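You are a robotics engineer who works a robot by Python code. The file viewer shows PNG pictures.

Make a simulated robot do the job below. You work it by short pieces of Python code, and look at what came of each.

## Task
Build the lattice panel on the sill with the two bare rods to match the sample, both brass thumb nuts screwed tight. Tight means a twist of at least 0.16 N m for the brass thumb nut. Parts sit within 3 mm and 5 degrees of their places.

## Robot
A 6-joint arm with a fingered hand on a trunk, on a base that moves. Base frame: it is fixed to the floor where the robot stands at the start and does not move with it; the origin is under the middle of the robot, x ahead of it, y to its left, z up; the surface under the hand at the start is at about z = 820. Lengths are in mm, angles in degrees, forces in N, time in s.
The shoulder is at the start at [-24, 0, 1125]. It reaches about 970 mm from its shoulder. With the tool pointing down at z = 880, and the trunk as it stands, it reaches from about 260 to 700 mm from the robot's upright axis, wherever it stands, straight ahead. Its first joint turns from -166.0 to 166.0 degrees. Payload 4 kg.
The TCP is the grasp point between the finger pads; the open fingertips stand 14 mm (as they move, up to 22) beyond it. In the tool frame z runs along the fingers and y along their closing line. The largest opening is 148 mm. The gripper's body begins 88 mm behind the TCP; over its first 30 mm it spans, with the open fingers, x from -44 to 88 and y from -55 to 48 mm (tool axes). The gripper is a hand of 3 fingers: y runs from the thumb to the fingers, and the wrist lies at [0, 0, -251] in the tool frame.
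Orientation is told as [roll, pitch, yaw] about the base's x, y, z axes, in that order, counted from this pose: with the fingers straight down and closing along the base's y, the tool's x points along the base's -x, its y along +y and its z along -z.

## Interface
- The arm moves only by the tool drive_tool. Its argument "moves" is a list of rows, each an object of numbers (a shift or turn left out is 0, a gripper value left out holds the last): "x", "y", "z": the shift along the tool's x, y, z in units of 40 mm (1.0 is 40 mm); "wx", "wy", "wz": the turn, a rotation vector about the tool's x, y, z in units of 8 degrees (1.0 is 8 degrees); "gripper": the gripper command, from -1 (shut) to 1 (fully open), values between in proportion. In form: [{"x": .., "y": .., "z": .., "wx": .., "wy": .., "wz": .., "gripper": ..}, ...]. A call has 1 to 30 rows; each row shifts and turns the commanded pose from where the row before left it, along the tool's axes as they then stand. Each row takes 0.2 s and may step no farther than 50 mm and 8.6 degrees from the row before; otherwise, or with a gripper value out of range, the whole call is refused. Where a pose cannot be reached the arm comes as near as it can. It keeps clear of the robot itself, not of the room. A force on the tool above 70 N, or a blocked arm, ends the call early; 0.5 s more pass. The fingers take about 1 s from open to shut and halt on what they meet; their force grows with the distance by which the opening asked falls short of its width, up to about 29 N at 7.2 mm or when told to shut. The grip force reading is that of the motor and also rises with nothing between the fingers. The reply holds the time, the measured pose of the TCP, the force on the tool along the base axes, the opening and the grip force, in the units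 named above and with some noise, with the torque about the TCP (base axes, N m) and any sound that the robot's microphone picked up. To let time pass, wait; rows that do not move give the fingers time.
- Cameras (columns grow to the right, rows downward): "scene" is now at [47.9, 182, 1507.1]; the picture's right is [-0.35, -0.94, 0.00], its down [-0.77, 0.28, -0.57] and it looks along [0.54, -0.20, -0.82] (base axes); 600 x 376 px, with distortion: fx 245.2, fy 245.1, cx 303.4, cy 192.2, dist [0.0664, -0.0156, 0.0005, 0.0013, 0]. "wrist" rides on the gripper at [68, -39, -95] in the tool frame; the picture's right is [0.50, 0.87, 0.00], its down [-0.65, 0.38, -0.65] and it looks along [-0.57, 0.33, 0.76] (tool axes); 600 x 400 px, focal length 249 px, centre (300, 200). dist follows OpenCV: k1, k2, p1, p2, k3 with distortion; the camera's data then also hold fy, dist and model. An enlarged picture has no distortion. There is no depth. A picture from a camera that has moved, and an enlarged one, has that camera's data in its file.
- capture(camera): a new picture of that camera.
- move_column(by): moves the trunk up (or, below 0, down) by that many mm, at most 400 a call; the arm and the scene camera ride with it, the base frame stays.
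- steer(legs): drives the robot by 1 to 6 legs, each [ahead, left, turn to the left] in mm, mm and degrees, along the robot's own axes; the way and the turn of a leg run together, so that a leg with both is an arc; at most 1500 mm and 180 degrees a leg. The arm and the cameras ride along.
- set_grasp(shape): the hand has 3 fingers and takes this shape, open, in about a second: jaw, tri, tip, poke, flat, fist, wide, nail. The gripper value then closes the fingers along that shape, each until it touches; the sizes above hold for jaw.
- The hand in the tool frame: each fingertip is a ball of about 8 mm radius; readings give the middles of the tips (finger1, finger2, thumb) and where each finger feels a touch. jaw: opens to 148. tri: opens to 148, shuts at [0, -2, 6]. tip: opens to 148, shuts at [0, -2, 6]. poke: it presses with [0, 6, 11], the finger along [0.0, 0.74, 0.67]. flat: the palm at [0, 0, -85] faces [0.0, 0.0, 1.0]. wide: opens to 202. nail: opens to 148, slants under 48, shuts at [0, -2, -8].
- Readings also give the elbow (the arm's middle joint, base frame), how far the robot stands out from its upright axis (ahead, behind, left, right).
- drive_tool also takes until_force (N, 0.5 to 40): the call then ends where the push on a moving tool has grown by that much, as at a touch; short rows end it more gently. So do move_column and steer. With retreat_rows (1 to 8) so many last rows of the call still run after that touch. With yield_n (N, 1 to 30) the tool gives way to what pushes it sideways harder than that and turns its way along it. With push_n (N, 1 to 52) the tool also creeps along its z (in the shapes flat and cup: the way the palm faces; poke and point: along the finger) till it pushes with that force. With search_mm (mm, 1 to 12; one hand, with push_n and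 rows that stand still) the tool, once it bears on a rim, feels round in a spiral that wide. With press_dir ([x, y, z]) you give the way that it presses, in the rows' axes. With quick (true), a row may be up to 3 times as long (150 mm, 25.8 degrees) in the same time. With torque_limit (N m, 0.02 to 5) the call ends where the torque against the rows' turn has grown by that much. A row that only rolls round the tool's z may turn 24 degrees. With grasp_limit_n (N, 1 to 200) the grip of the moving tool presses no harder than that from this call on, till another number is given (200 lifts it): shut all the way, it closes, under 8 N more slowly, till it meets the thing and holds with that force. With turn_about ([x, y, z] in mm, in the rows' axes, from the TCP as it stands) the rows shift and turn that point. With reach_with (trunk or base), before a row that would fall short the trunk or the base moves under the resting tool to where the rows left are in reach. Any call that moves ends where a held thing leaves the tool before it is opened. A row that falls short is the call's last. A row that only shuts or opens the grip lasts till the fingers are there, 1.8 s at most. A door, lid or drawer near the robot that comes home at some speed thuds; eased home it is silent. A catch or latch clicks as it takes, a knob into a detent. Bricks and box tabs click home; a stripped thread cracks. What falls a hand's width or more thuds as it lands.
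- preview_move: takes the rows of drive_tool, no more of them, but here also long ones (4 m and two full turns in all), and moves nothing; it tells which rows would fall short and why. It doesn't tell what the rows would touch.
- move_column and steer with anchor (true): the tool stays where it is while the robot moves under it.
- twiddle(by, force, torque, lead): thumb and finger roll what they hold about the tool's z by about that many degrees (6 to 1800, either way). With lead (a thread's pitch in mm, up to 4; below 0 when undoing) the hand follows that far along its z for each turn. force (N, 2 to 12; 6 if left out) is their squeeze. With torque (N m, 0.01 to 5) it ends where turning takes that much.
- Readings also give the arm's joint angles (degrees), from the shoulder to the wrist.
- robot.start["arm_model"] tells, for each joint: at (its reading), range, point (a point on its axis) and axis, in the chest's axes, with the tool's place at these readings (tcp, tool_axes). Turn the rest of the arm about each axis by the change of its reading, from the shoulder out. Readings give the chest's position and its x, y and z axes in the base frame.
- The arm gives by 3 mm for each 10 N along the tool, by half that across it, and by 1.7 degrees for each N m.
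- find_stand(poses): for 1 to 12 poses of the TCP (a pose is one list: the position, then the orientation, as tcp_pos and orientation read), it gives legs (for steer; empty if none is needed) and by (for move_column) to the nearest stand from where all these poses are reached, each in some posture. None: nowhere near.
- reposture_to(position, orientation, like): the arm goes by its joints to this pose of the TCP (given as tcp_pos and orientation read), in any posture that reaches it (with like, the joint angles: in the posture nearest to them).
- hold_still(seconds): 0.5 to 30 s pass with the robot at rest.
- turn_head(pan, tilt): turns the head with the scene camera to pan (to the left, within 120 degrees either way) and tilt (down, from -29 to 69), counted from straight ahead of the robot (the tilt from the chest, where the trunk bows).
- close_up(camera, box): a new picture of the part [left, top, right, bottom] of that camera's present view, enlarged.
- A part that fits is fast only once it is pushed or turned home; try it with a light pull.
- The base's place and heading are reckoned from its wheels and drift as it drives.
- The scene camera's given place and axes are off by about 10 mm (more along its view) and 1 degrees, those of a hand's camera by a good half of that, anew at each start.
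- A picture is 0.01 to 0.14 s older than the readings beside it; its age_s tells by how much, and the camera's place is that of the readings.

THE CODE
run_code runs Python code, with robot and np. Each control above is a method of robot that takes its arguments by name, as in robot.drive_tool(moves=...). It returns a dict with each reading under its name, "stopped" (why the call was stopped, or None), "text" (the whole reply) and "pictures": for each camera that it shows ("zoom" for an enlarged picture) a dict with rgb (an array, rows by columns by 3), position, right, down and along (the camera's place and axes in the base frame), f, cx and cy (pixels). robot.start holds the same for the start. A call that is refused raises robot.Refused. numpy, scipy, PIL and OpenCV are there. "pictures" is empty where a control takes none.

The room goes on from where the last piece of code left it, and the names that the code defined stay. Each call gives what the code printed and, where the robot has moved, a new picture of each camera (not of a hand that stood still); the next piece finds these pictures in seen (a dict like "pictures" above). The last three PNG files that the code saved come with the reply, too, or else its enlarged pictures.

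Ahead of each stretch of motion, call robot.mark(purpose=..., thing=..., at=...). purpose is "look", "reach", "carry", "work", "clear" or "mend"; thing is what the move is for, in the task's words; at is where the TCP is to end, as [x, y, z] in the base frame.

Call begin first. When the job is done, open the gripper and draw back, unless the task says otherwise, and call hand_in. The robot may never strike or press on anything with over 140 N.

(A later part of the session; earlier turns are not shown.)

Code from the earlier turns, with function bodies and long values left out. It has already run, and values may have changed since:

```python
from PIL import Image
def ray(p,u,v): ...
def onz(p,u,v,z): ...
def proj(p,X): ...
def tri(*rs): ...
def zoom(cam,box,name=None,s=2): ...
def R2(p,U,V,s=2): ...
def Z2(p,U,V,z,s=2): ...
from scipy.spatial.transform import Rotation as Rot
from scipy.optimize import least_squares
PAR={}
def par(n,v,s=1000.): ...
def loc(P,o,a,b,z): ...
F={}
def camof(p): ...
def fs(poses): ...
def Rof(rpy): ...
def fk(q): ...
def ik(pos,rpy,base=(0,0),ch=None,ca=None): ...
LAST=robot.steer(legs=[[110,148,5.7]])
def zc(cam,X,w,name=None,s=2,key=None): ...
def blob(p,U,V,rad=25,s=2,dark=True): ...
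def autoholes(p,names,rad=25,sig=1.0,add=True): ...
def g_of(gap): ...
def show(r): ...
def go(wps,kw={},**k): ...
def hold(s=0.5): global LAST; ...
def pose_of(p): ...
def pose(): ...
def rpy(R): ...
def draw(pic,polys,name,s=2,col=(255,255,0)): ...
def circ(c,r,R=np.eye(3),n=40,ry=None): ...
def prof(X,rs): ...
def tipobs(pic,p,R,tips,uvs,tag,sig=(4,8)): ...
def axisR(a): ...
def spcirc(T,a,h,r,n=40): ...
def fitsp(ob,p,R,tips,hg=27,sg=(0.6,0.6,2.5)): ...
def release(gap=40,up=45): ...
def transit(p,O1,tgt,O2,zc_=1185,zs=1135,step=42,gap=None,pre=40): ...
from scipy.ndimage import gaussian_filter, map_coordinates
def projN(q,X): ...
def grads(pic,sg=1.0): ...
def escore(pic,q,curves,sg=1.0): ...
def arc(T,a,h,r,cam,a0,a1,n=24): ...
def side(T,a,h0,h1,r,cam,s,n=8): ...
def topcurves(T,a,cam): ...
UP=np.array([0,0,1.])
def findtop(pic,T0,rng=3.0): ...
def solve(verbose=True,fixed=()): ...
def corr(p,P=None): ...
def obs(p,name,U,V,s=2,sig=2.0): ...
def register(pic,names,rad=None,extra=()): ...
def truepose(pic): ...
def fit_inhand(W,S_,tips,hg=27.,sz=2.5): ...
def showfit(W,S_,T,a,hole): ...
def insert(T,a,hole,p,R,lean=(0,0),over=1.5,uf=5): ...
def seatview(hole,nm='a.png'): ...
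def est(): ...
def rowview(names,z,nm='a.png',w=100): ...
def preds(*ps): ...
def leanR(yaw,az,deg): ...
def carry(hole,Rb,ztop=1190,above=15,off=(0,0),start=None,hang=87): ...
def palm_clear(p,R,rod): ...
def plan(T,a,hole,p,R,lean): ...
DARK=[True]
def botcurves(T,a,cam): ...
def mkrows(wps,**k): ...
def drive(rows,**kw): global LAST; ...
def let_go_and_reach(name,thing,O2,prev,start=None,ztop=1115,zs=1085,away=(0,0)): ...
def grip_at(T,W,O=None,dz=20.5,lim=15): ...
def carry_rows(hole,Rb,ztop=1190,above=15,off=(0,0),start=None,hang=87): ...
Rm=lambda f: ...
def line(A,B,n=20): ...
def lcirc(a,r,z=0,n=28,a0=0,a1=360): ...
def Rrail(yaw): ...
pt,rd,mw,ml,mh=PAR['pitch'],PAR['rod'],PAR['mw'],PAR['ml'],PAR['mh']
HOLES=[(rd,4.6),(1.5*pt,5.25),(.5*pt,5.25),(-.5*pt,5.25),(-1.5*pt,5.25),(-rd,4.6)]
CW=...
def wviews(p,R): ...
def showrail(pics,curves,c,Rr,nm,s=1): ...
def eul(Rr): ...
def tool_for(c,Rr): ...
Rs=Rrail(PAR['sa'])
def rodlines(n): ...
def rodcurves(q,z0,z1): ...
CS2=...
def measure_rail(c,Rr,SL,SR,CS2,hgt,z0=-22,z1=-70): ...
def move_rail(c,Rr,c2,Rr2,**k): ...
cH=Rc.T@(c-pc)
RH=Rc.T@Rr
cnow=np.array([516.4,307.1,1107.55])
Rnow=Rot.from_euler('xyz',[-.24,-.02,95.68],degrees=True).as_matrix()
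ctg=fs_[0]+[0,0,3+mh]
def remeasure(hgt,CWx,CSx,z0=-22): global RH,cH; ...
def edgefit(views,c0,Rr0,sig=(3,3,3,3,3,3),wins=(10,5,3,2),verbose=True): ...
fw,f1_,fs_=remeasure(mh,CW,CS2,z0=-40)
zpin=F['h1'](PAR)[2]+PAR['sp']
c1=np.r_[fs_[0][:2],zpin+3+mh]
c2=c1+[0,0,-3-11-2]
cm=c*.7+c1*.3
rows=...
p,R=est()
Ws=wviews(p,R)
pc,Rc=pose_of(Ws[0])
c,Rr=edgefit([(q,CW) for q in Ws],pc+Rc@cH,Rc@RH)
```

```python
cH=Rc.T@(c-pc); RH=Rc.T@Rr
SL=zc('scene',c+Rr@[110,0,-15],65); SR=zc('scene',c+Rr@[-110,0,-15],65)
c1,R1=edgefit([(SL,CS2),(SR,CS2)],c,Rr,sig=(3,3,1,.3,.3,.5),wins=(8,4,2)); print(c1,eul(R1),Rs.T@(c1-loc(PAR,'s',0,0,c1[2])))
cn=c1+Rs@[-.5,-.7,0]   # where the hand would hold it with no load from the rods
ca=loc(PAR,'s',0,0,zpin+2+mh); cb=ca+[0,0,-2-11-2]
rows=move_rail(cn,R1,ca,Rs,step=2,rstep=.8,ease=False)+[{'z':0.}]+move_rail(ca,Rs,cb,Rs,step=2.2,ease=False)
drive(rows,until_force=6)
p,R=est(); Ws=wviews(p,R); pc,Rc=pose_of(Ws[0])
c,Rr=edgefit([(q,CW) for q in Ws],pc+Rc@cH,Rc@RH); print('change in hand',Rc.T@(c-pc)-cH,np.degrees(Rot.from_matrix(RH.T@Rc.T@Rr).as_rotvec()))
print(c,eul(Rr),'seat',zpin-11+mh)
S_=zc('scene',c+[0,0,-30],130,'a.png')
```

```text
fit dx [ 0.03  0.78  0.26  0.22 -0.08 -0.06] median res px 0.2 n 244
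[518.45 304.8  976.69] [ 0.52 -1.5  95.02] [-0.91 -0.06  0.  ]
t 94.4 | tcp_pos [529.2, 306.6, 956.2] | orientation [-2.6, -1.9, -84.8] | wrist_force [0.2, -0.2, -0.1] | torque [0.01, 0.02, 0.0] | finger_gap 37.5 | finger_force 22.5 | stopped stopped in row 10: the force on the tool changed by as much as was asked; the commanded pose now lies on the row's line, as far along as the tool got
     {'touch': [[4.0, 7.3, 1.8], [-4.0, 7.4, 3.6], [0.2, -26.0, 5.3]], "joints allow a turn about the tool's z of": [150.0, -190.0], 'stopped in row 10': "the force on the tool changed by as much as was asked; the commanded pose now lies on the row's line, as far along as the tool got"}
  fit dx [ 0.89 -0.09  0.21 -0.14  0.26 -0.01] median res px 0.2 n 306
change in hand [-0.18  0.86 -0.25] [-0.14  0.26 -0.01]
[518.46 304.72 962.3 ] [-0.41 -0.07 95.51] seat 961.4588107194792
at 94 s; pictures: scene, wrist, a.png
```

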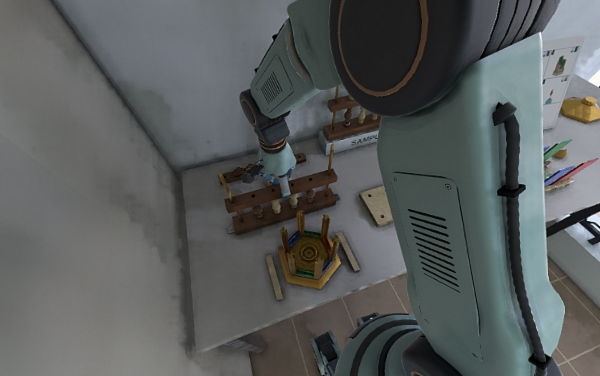

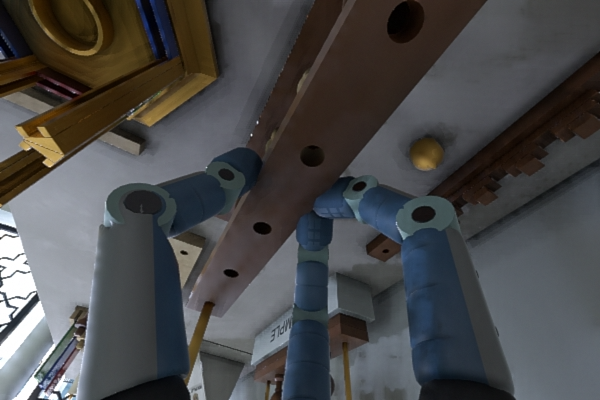

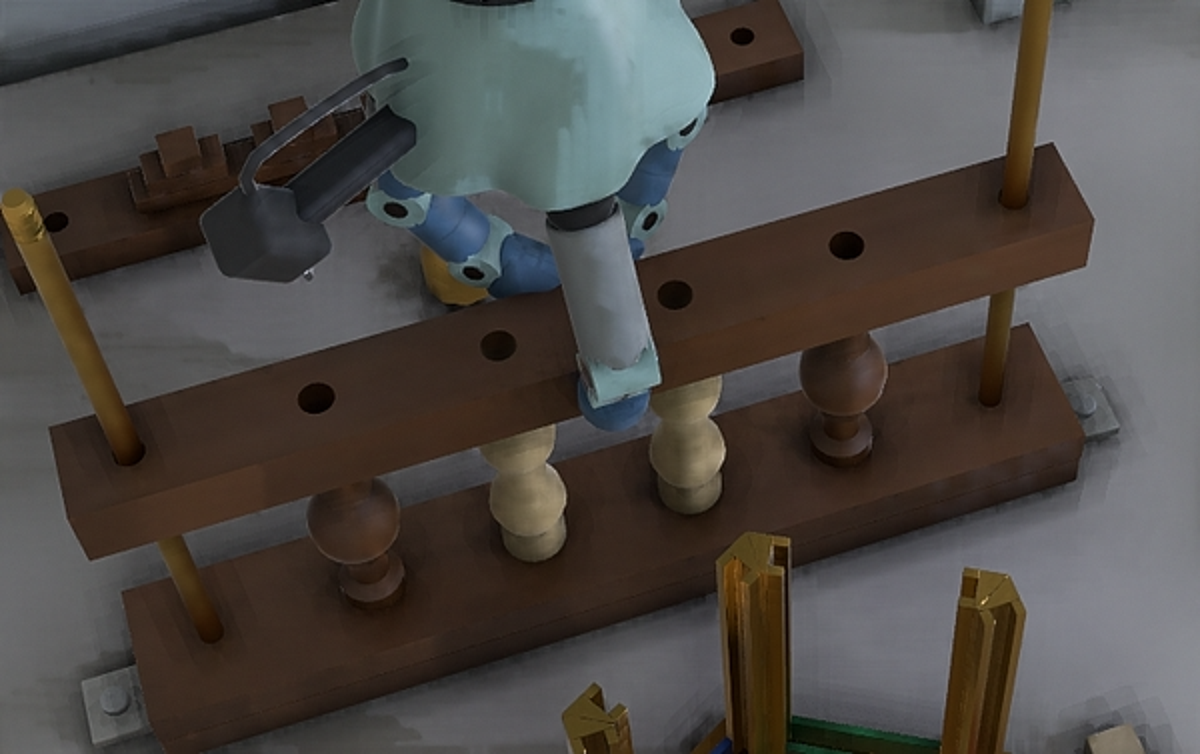

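```python
def let_go_and_reach(name,thing,O2,prev,start=None,ztop=1115,zs=1085,open0=40,gap=None):
    b=F[name](PAR); tg=b-[0,0,20.5]; p,R=start or est()
    robot.mark(purpose='clear',thing=prev,at=[float(p[0]),float(p[1]),float(zs)])
    drive([{'gripper':g_of(open0)}])
    robot.mark(purpose='reach',thing=thing,at=[float(x) for x in tg])
    Rb=Rof(O2); yaw0=rpy(R)[2]; Rm=lambda f: Rof([0,0,yaw0+(O2[2]-yaw0)*f])
    d=tg-p; d[2]=0; u=d/np.linalg.norm(d)
    w=[([p[0],p[1],zs+8],R),([*(p+u*35)[:2],ztop+5],Rm(.08))]
    f=(p[1]-100)/(p[1]-tg[1]); w+=[([*(p+d*f)[:2],ztop],Rm(max(.4,f))),([tg[0],tg[1],1000],Rb),(tg,Rb)]
    rows=mkrows(w,step=40,start=(p,R),gap=gap,gfrac=(.3,.6)); print(len(rows),'rows'); drive(rows)
    p,R=est(); W=zc('wrist',p+[0,0,-20],200); T,s=findtop(W,b); pc,Rc=pose_of(W)
    print('pose',p-tg,rpy(R),'top-model',T-b,'top-tcp',T-pc,'score',s)
    draw(W,topcurves(T,UP,corr(W)['position'])+botcurves(T,UP,corr(W)['position']),'b.png')
    return T,W
O=[0,0,-24.6]; DARK[0]=False
T,W=let_go_and_reach('b3','light spindle for the upper row',O,'middle rail',open0=60,gap=42)
S_=zc('scene',loc(PAR,'s',0,0,950),130)
CS3=[lcirc(a_,r_) for a_,r_ in HOLES[1:5]]+[line([ml-2,mw,0],[-ml+2,mw,0],50),line([ml-2,-mw,0],[-ml+2,-mw,0],50),line([ml-2,mw,-mh],[-ml+2,mw,-mh],50)]+[line([s*ml,mw-2,0],[s*ml,-mw+2,0],10) for s in (1,-1)]
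SL=zc('scene',loc(PAR,'s',85,0,950),75); SR=zc('scene',loc(PAR,'s',-85,0,950),75)
cv_,Rv=edgefit([(SL,CS3),(SR,CS3)],loc(PAR,'s',0,0,zpin-11+mh),Rs,sig=(3,3,3,1,.3,.5),wins=(6,4,2)); print(cv_,eul(Rv))
draw(S_,[cv_+C@Rv.T for C in CS3],'a.png');
```

```text
t 95.7 | tcp_pos [530.0, 307.2, 955.0] | orientation [-2.6, -1.9, -84.8] | wrist_force [1.0, 0.2, -0.1] | torque [-0.01, -0.04, 0.02] | finger_gap 61.0 | finger_force 0.1 | stopped None
     {'mean force': [0.07, 0.06, 0.11], "joints allow a turn about the tool's z of": [150.0, -190.0]}
19 rows
t 100.0 | tcp_pos [513.9, -86.9, 920.2] | orientation [-0.1, 0.1, -24.6] | wrist_force [-0.7, -0.1, 0.5] | torque [-0.02, 0.0, 0.02] | finger_gap 40.6 | finger_force 0.0 | stopped None
     {"joints allow a turn about the tool's z of": [270.0, -70.0]}
pose [-0.81  0.18  2.14] [ -0.14   0.12 -24.62] top-model [1.71 0.02 0.  ] top-tcp [ 2.64 -0.55 17.85] score 56.616998985150595
  fit dx [ 0.48  0.22  0.53  0.5  -0.06  0.15] median res px 0.2 n 302
[518.78 305.92 961.98] [ 0.5  -0.06 95.46]
at 100 s; pictures: scene, wrist, b.png, a.png
```

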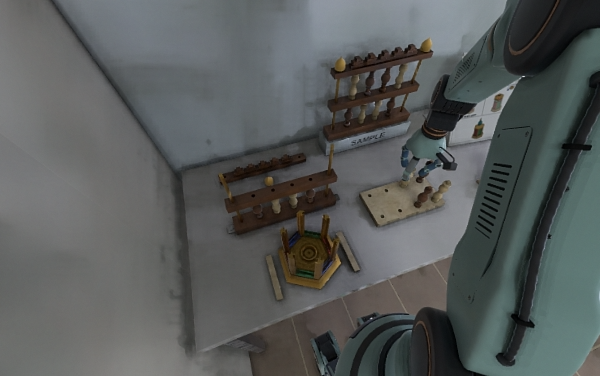

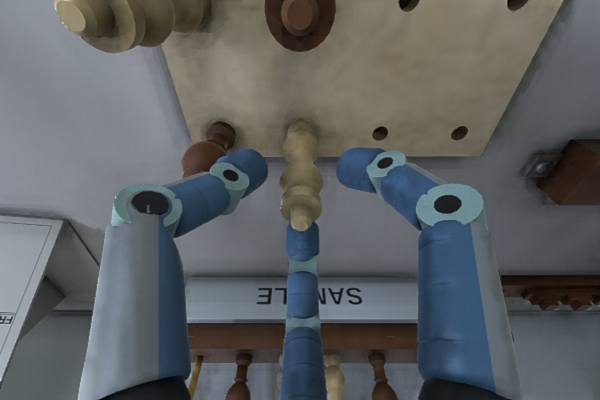

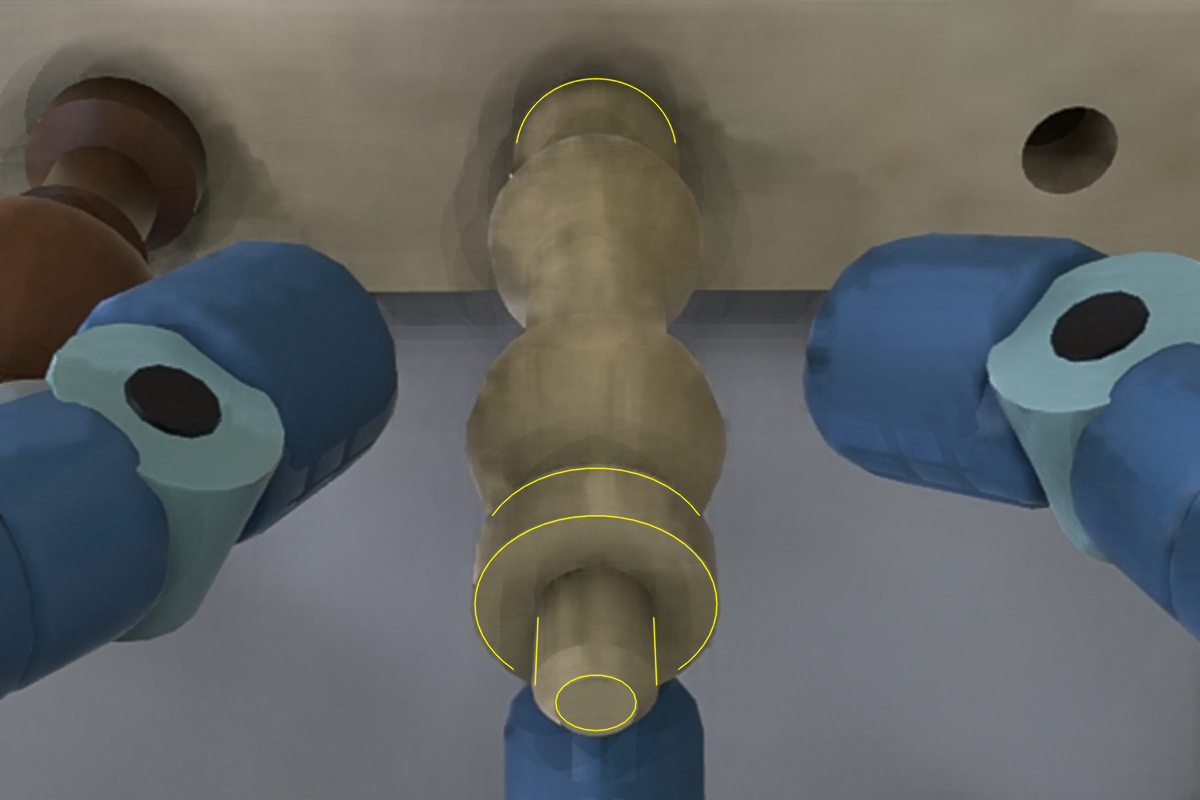

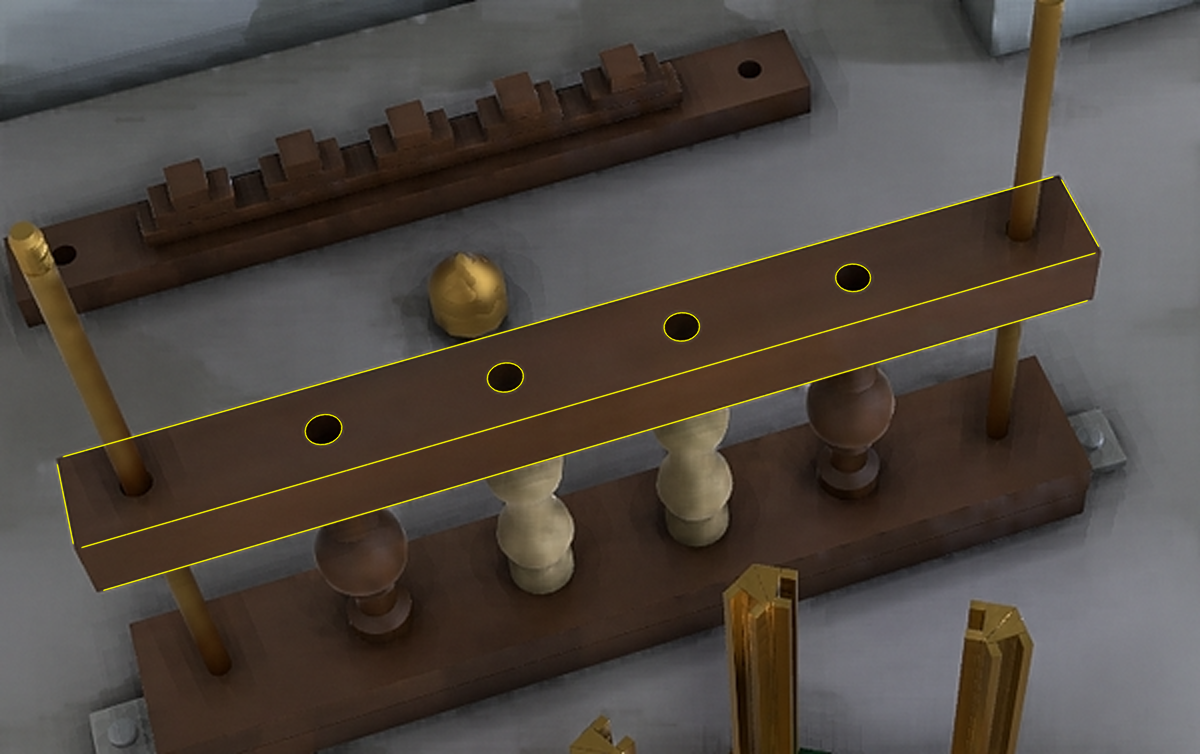

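```python
for i in range(4): F[f'v{i+1}']=lambda P,i=i: cv_+Rv@[(1.5-i)*pt,0,0]
def reg_tray(W,empty):
    "correct this pose of the hand camera by the tray's edges and empty holes"
    k=W['key']
    if k+'_tx' not in PAR:
        for a in 'xyz': par(k+'_t'+a,0,.7); par(k+'_r'+a,0,.08)
    tp,tr,tl,tw=[PAR[n] for n in ('tp','tr','tl','tw')]; c0=loc(PAR,'t',0,0,PAR['zt']+PAR['th']); Rt=Rrail(PAR['ta'])
    C=[lcirc((1.5-int(n[1])+1)*tp,5.7)+[0,-tr if n[0]=='b' else tr,0] for n in empty]+[line([tl,-tw,0],[-tl,-tw,0],60),line([tl,tw,0],[tl,-tw,0],30),line([-tl,tw,0],[-tl,-tw,0],30)]
    pics=[]
    for box in ([0,0,300,200],[300,0,600,200],[150,0,450,200]):
        q=zoom('wrist',box); q['cam']='w'; q['key']=k; pics.append(q)
    c,_=edgefit([(q,C) for q in pics],c0,Rt,sig=(1.5,1.5,1.5,.1,.1,.1),wins=(8,4,2))
    for a,v in zip('xyz',c0-c): PAR[k+'_t'+a]+=float(v)
reg_tray(W,['b1','b2','f1','f2'])
T,s=findtop(W,F['b3'](PAR)); print(T-F['b3'](PAR),T-truepose(W)[0],s)
draw(W,topcurves(T,UP,corr(W)['position'])+botcurves(T,UP,corr(W)['position']),'b.png')
if s>65: p,R=grip_at(T,W)
```

```text
fit dx [ 0.51 -0.07  1.81  0.08  0.02 -0.03] median res px 0.21 n 249
[-0.43 -0.05  0.  ] [ 1.02 -0.69 19.66] 77.84238347789473
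t 102.1 | tcp_pos [515.1, -86.6, 919.5] | orientation [-0.2, 0.0, -24.7] | wrist_force [0.0, 0.7, 0.7] | torque [0.03, -0.01, 0.01] | finger_gap 11.1 | finger_force 9.1 | stopped None
     {'mean force': [0.07, 0.08, 0.53], 'touch': [[8.4, 4.7, 6.5], [-8.0, 5.6, 6.6], [0.7, -8.4, 6.4]], "joints allow a turn about the tool's z of": [270.0, -70.0]}
grip at [515.26 -87.22 919.37] [ -0.19   0.02 -24.69] [[12.5, 8.7, 6.0], [-12.2, 6.8, 5.8], [0.2, -14.2, 6.4]]
at 102 s; pictures: scene, wrist, b.png
```

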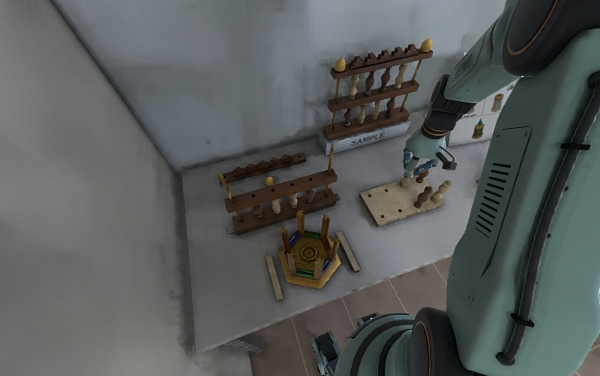

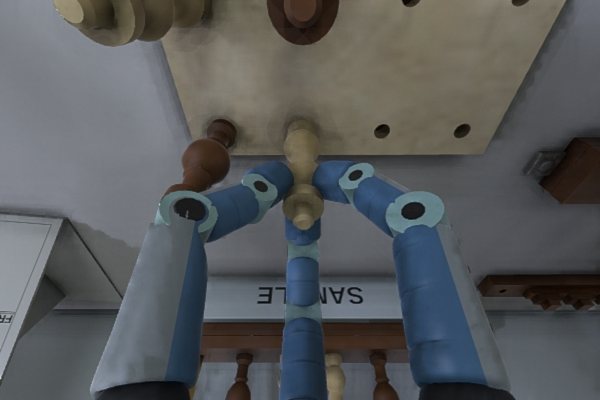

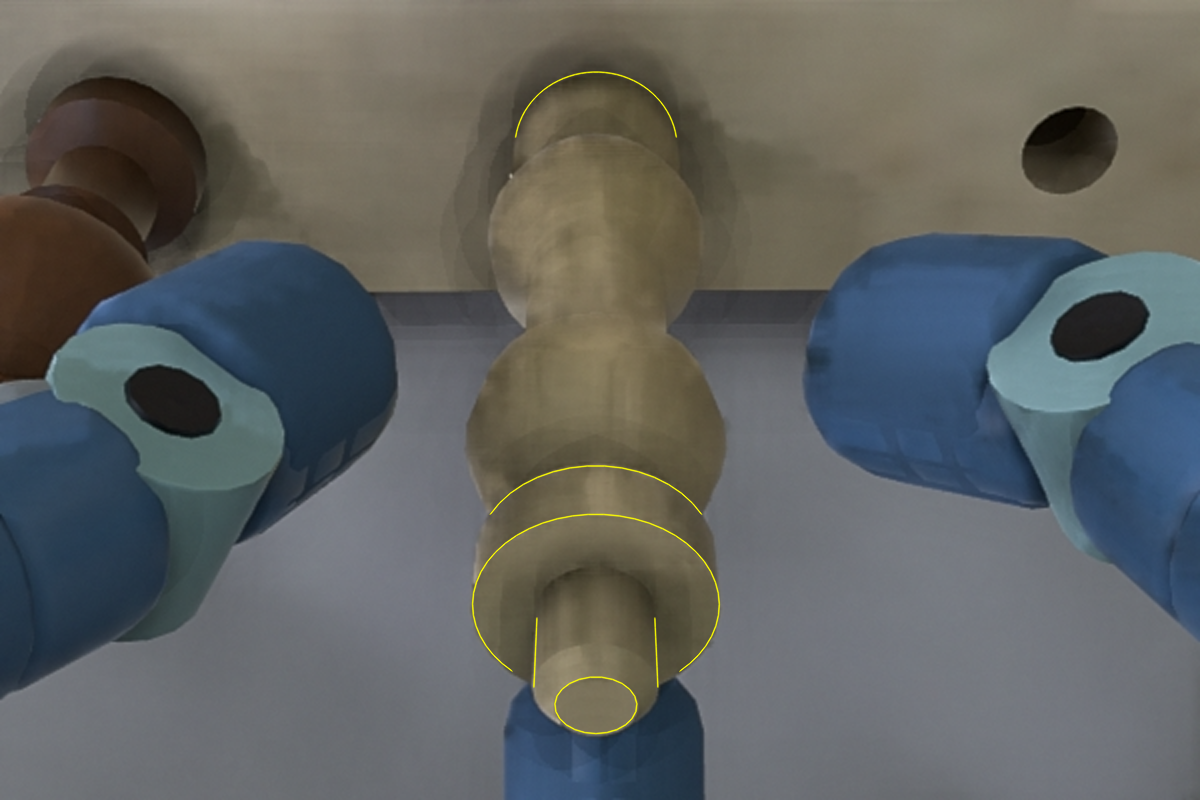

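```python
def reg_rail(pics,empty,sig=(1.5,1.5,1.5,.1,.1,.1)):
    k=pics[0]['key']
    if k+'_tx' not in PAR:
        for a in 'xyz': par(k+'_t'+a,0,.7); par(k+'_r'+a,0,.08)
    C=[lcirc((2.5-i)*pt,5.25) for i in empty]+[line([ml-2,mw,0],[-ml+2,mw,0],90),line([ml-2,-mw,0],[-ml+2,-mw,0],90)]+[line([s*ml,mw-2,0],[s*ml,-mw+2,0],12) for s in (1,-1)]
    c,Rr=edgefit([(q,C) for q in pics],cv_,Rv,sig=sig,wins=(8,4,2))
    for a,v in zip('xyz',cv_-c): PAR[k+'_t'+a]+=float(v)
def hover_fit(i,empty):
    p,R=est(); h=F[f'v{i}'](PAR)
    W=zc('wrist',p+[0,0,-35],260); more=[]
    for box in ([0,30,300,230],[300,30,600,230]):
        q=zoom('wrist',box); q['cam']='w'; q['key']=W['key']; more.append(q)
    reg_rail([W]+more,empty)
    S_=zc('scene',p+[0,0,-50],90); reg_rail([S_],empty,sig=(.4,.4,.4,.02,.02,.02))
    T,a,p,R=fit_inhand(W,S_,LAST['fingertips']); print('hole',h); showfit(W,S_,T,a,h); return T,a,p,R
def carry_up(i,thing,start):
    h=F[f'v{i}'](PAR); robot.mark(purpose='carry',thing=thing,at=[float(h[0]),float(h[1]),float(h[2]+76)])
    rows,tg=carry_rows(h,O,start=start,ztop=1188,above=14,off=(-1,1.5)); drive(rows); p,R=est(); print(p-tg,rpy(R))
carry_up(1,'light spindle to the middle rail',(p,R))
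T,a,p,R=hover_fit(1,[1,2,3,4])
```

```text
t 106.7 | tcp_pos [511.9, 388.9, 1063.8] | orientation [-0.1, -0.1, -24.7] | wrist_force [-0.1, 0.3, -0.9] | torque [-0.02, -0.02, 0.01] | finger_gap 11.0 | finger_force 14.8 | stopped None
     {'touch': [[8.8, 4.1, 6.6], [-7.2, 3.7, 5.9], [0.7, -8.4, 6.6]], "joints allow a turn about the tool's z of": [200.0, -140.0]}
[1.6  1.37 0.77] [ -0.1   -0.02 -24.65]
  fit dx [ 0.64  0.78 -0.1   0.09  0.03 -0.01] median res px 0.2 n 468
  fit dx [ 0.25 -0.06  0.02 -0.    0.    0.  ] median res px 0.2 n 198
x [-0.33 -0.4  -0.98 -1.75  1.54] score 149.9 top [ 509.48  389.89 1084.58] tilt [-1.    0.88] tip [511.36 388.23 977.11] in tool [-1.11 -0.7  86.86]
hole [511.06 386.69 962.07]
at 107 s; pictures: scene, wrist, a.png
```

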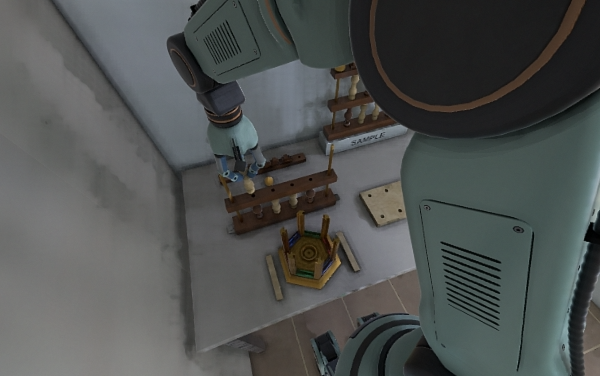

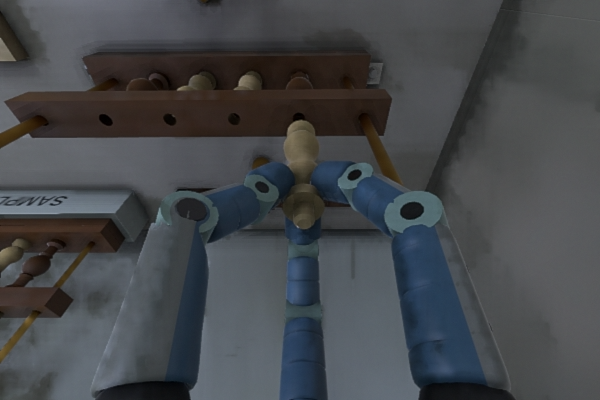

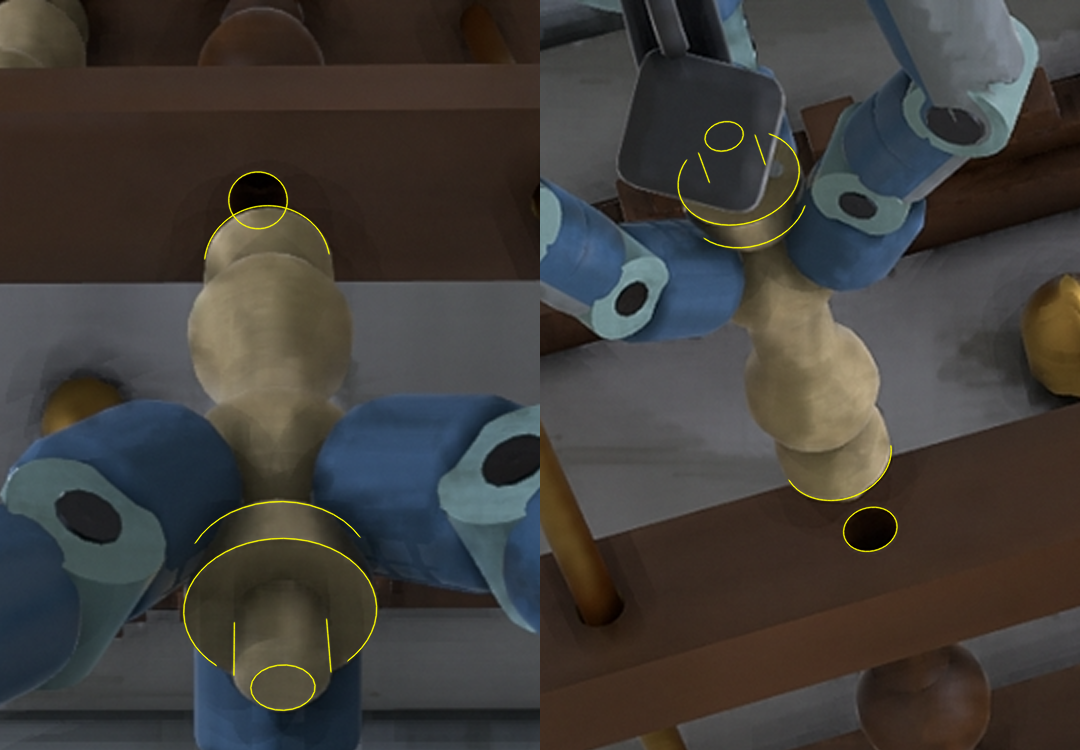

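```python
h=F['v1'](PAR); p,R,seat=insert(T,a,h,p,R); seatview(h)
```

```text
t 109.5 | tcp_pos [511.9, 386.7, 1038.3] | orientation [0.3, 1.0, -24.8] | wrist_force [0.0, 0.2, -0.3] | torque [0.03, -0.02, 0.03] | finger_gap 11.0 | finger_force 15.1 | stopped stopped in row 10: the force on the tool changed by as much as was asked; the commanded pose now lies on the row's line, as far along as the tool got
     {'touch': [[9.0, 4.3, 6.6], [-7.0, 4.7, 6.5], [1.7, -8.3, 6.0]], "joints allow a turn about the tool's z of": [200.0, -130.0], 'stopped in row 10': "the force on the tool changed by as much as was asked; the commanded pose now lies on the row's line, as far along as the tool got"}
seat expected at [ 512.    386.55 1037.93] now [ 512.5   384.44 1038.68] [  0.23   1.1  -24.74]
at 109 s; pictures: scene, wrist, a.png
```

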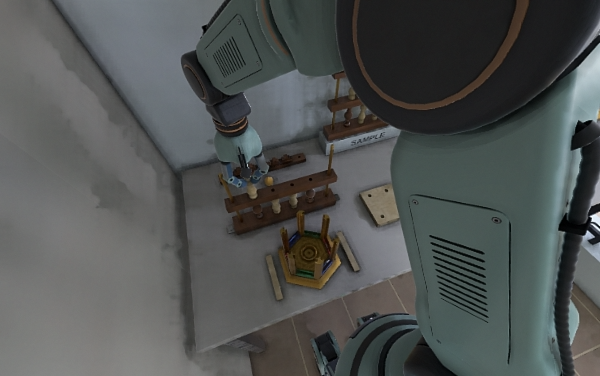

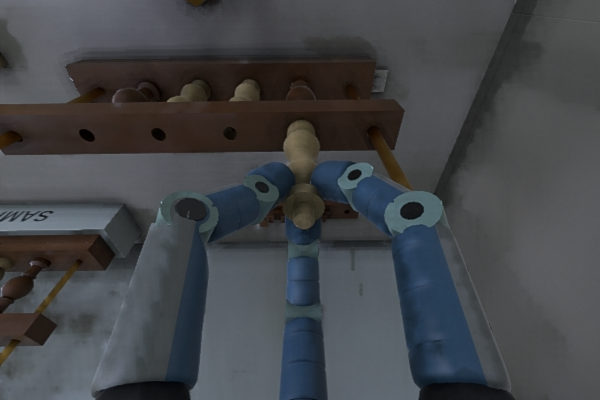

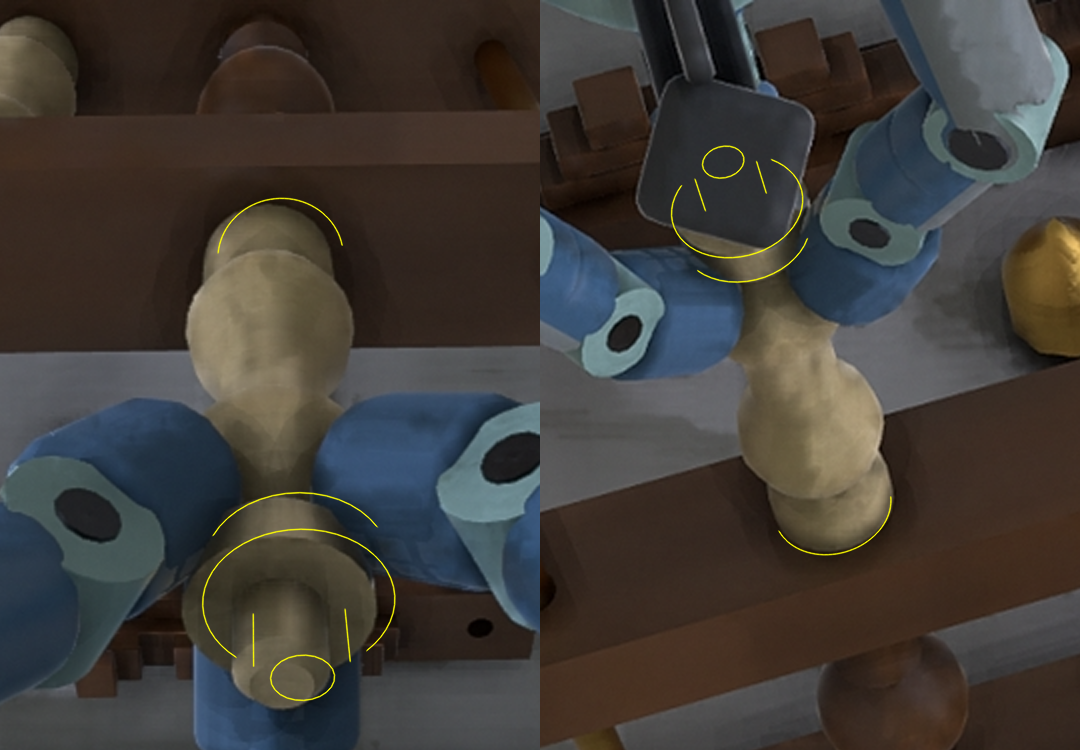

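```python
DARK[0]=True
T,W=let_go_and_reach('f3','dark spindle for the upper row',O,'light spindle',zs=1090,ztop=1118)
reg_tray(W,['b1','b2','b3','f1','f2'])
T,s=findtop(W,F['f3'](PAR)); print(T-F['f3'](PAR),T-truepose(W)[0],s)
draw(W,topcurves(T,UP,corr(W)['position'])+botcurves(T,UP,corr(W)['position']),'b.png')
def upview(ids,nm='a.png'):
    S_=zc('scene',loc(PAR,'s',0,0,1000),120); draw(S_,sum([topcurves(F[f'v{i}'](PAR)+[0,0,96.2],UP,corr(S_)['position']) for i in ids],[]),nm); return S_
upview([1]);
```

```text
t 110.7 | tcp_pos [512.0, 386.8, 1038.1] | orientation [0.3, 1.0, -24.8] | wrist_force [0.7, -1.2, 0.2] | torque [0.01, -0.01, 0.01] | finger_gap 39.7 | finger_force 0.0 | stopped None
     {'mean force': [0.0, 0.08, 0.27], "joints allow a turn about the tool's z of": [200.0, -130.0]}
19 rows
t 114.9 | tcp_pos [436.9, -95.7, 915.4] | orientation [0.0, 0.3, -24.7] | wrist_force [0.1, 0.6, 0.6] | torque [0.02, 0.0, 0.0] | finger_gap 39.5 | finger_force 0.0 | stopped None
     {"joints allow a turn about the tool's z of": [280.0, -60.0]}
pose [ 1.78 -1.39 -2.73] [ -0.03   0.36 -24.68] top-model [ 0.28 -0.5   0.  ] top-tcp [-1.35  0.78 22.8 ] score 81.31522527063112
  fit dx [ 0.35 -0.57  0.15  0.01  0.01 -0.02] median res px 0.2 n 130
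[-0.2   0.06  0.  ] [-1.48  0.77 22.96] 81.9643750613629
at 115 s; pictures: scene, wrist, b.png, a.png
```

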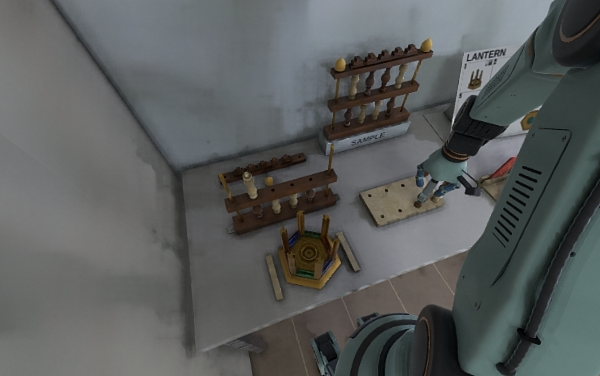

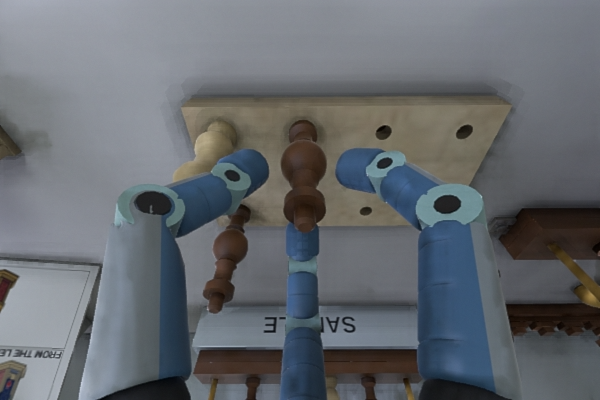

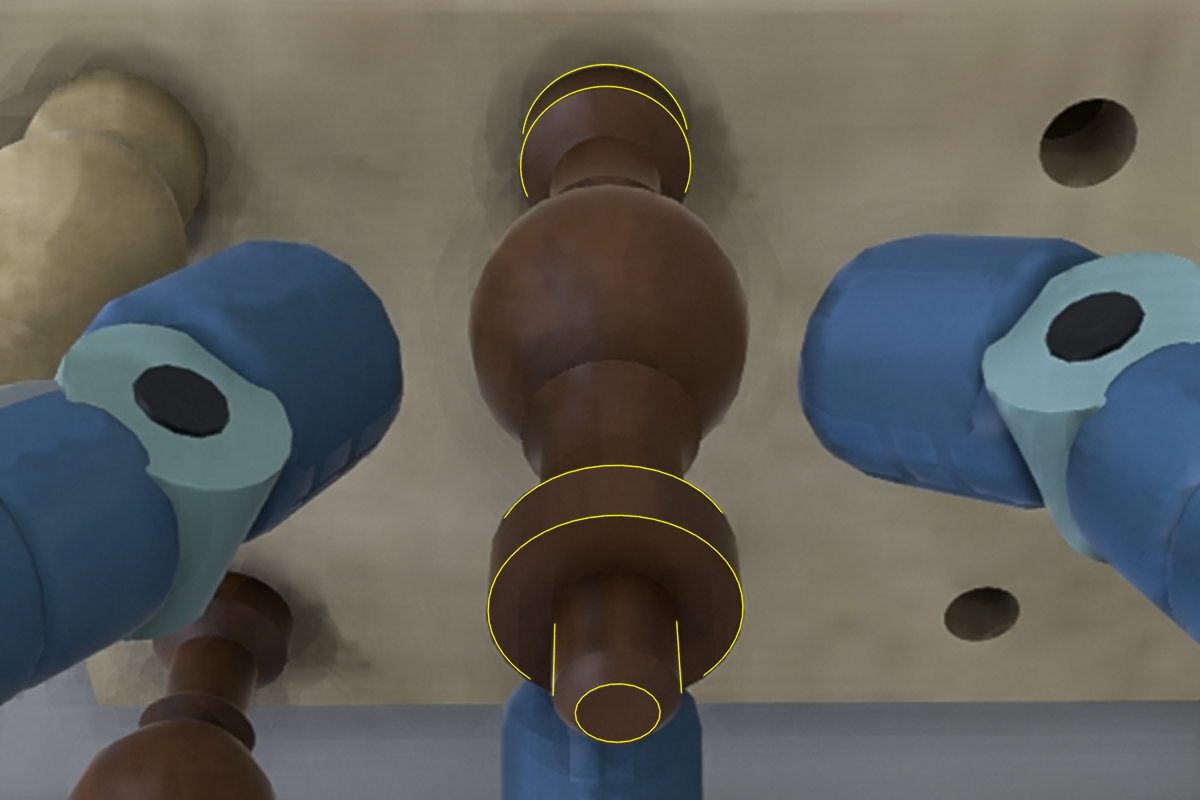

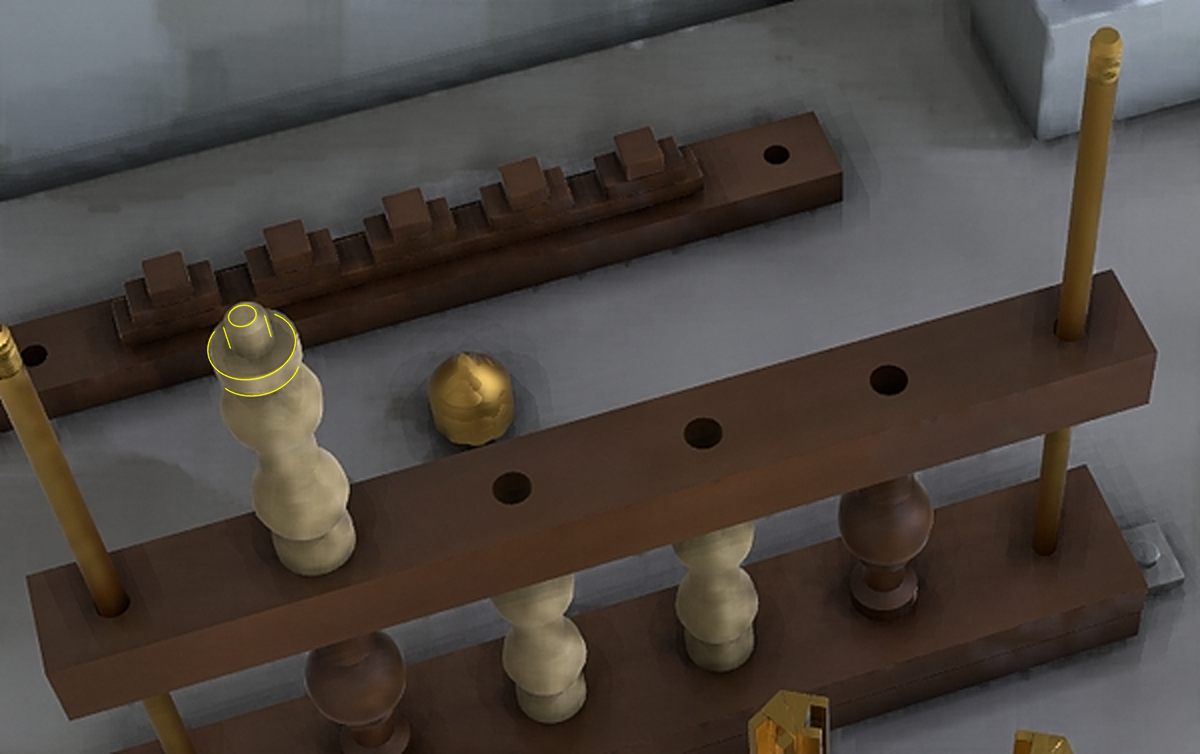

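```python
p,R=grip_at(T,W)
assert 7<LAST['finger_gap']<16
carry_up(2,'dark spindle to the middle rail',(p,R))
T,a,p,R=hover_fit(2,[2,3,4])
```

```text
t 116.8 | tcp_pos [435.5, -95.4, 918.5] | orientation [0.0, 0.3, -24.7] | wrist_force [0.0, -0.3, 0.1] | torque [0.01, -0.01, 0.0] | finger_gap 9.8 | finger_force 15.0 | stopped None
     {'mean force': [-0.09, 0.07, 0.18], 'touch': [[5.9, 4.5, 6.0], [-7.4, 4.8, 5.1], [0.0, -5.8, 3.8]], "joints allow a turn about the tool's z of": [280.0, -60.0]}
grip at [435.54 -95.23 918.51] [  0.03   0.37 -24.74] [[10.3, 5.4, 4.7], [-12.7, 5.8, 5.4], [-0.5, -10.2, 4.9]]
t 121.2 | tcp_pos [514.8, 335.4, 1062.4] | orientation [0.3, -0.3, -24.2] | wrist_force [0.7, -0.8, 0.6] | torque [-0.05, 0.02, -0.02] | finger_gap 10.8 | finger_force 15.2 | stopped None
     {'touch': [[4.8, 5.1, 5.1], [-7.8, 6.2, 4.8], [-0.2, -3.7, 5.3]], "joints allow a turn about the tool's z of": [210.0, -130.0]}
[-1.02  0.46 -0.28] [  0.27  -0.28 -24.24]
  fit dx [ 0.25 -1.44 -0.61  0.22 -0.02 -0.11] median res px 0.25 n 442
  fit dx [ 0.03 -0.01  0.14 -0.    0.    0.  ] median res px 0.19 n 212
x [0.92 0.14 1.04 2.   5.23] score 208.4 top [ 515.92  338.8  1087.01] tilt [1.14 2.99] tip [513.78 333.19 979.68] in tool [-1.06 -2.41 83.99]
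hole [516.21 332.85 962.01]
at 121 s; pictures: scene, wrist, a.png
```

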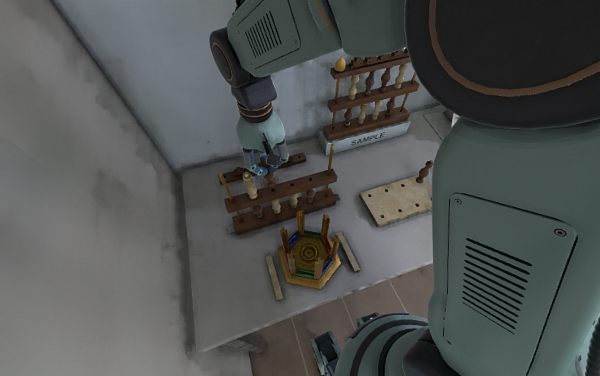

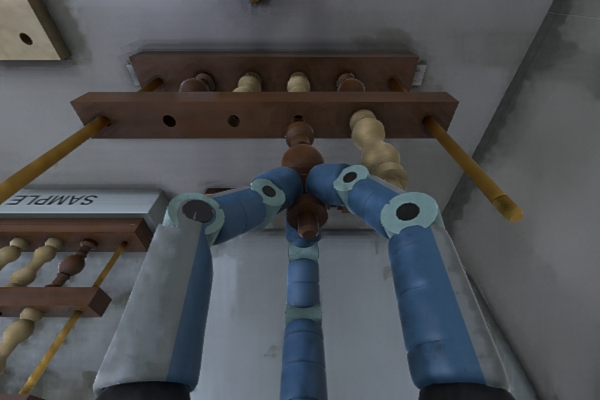

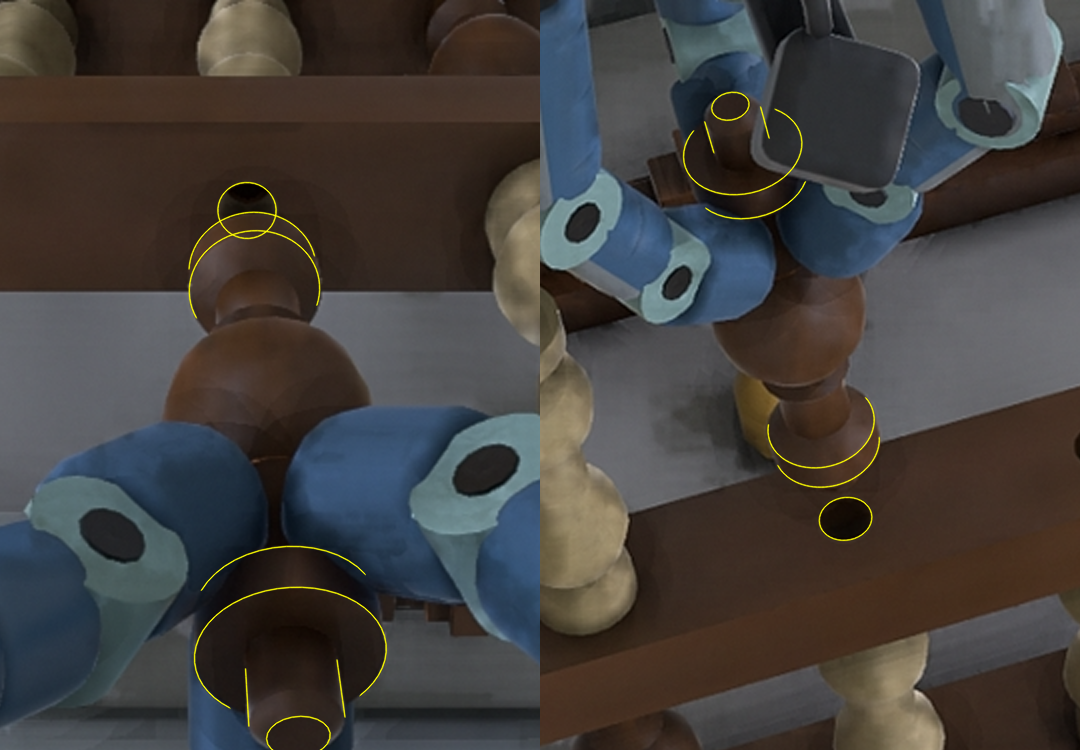

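```python
h=F['v2'](PAR); p,R,seat=insert(T,a,h,p,R); seatview(h)
```

```text
t 123.5 | tcp_pos [513.3, 329.4, 1036.0] | orientation [3.2, 0.0, -24.3] | wrist_force [-0.8, 0.0, 3.5] | torque [0.02, -0.03, 0.0] | finger_gap 10.3 | finger_force 15.5 | stopped None
     {'touch': [[4.8, 5.4, 5.7], [-7.9, 6.0, 4.7], [-0.1, -4.1, 5.3]], "joints allow a turn about the tool's z of": [210.0, -130.0]}
seat expected at [ 514.08  330.93 1034.99] now [ 512.9   328.98 1035.27] [  3.2    0.13 -24.29]
at 123 s; pictures: scene, wrist, a.png
```

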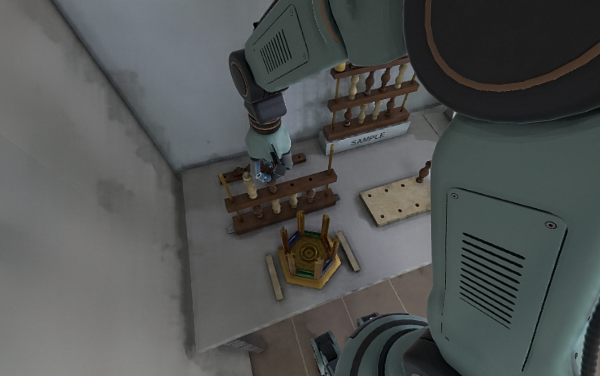

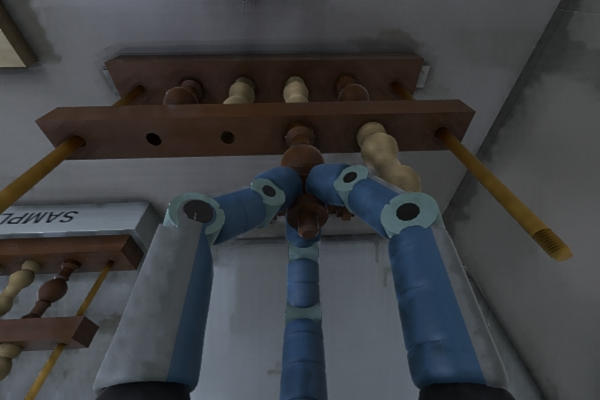

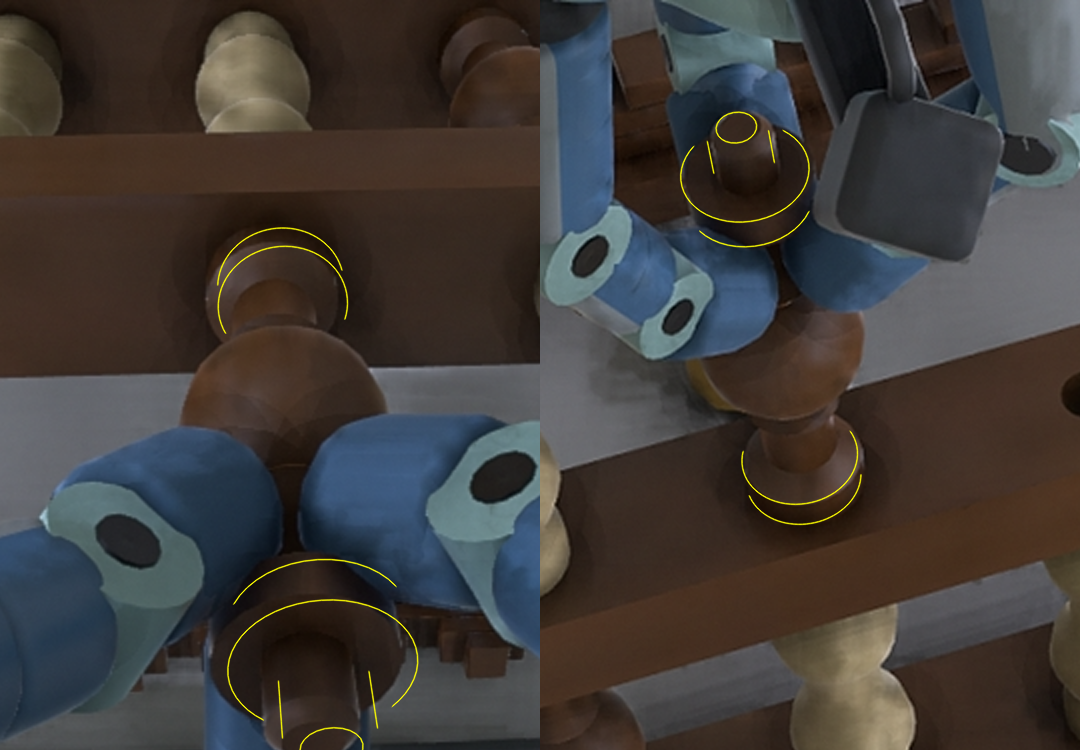

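```python
T,W=let_go_and_reach('b4','last dark spindle',O,'dark spindle',zs=1090,ztop=1118)
reg_tray(W,['b1','b2','b3','f1','f2','f3'])
T,s=findtop(W,F['b4'](PAR)); print(T-F['b4'](PAR),T-truepose(W)[0],s)
draw(W,topcurves(T,UP,corr(W)['position'])+botcurves(T,UP,corr(W)['position']),'b.png')
upview([1,2]);
```

```text
t 124.8 | tcp_pos [513.6, 329.6, 1033.7] | orientation [3.2, 0.0, -24.3] | wrist_force [0.3, 0.4, 0.2] | torque [-0.01, 0.01, 0.01] | finger_gap 40.6 | finger_force 0.0 | stopped None
     {'mean force': [-0.14, 0.19, 1.55], "joints allow a turn about the tool's z of": [210.0, -130.0]}
19 rows
t 129.0 | tcp_pos [520.5, -144.8, 915.1] | orientation [0.1, -0.1, -24.8] | wrist_force [0.6, -0.1, 0.5] | torque [0.02, -0.02, 0.0] | finger_gap 40.6 | finger_force 0.1 | stopped None
     {"joints allow a turn about the tool's z of": [270.0, -60.0]}
pose [-0.19  1.58 -3.74] [  0.12  -0.03 -24.79] top-model [-1.42 -0.12  0.  ] top-tcp [-0.75 -1.61 24.52] score 83.73208744424589
  fit dx [-0.78  0.02 -0.15  0.09 -0.07 -0.01] median res px 0.2 n 263
[-0.5  -0.13  0.  ] [-0.61 -1.6  24.36] 83.48704816260054
at 129 s; pictures: scene, wrist, b.png, a.png
```

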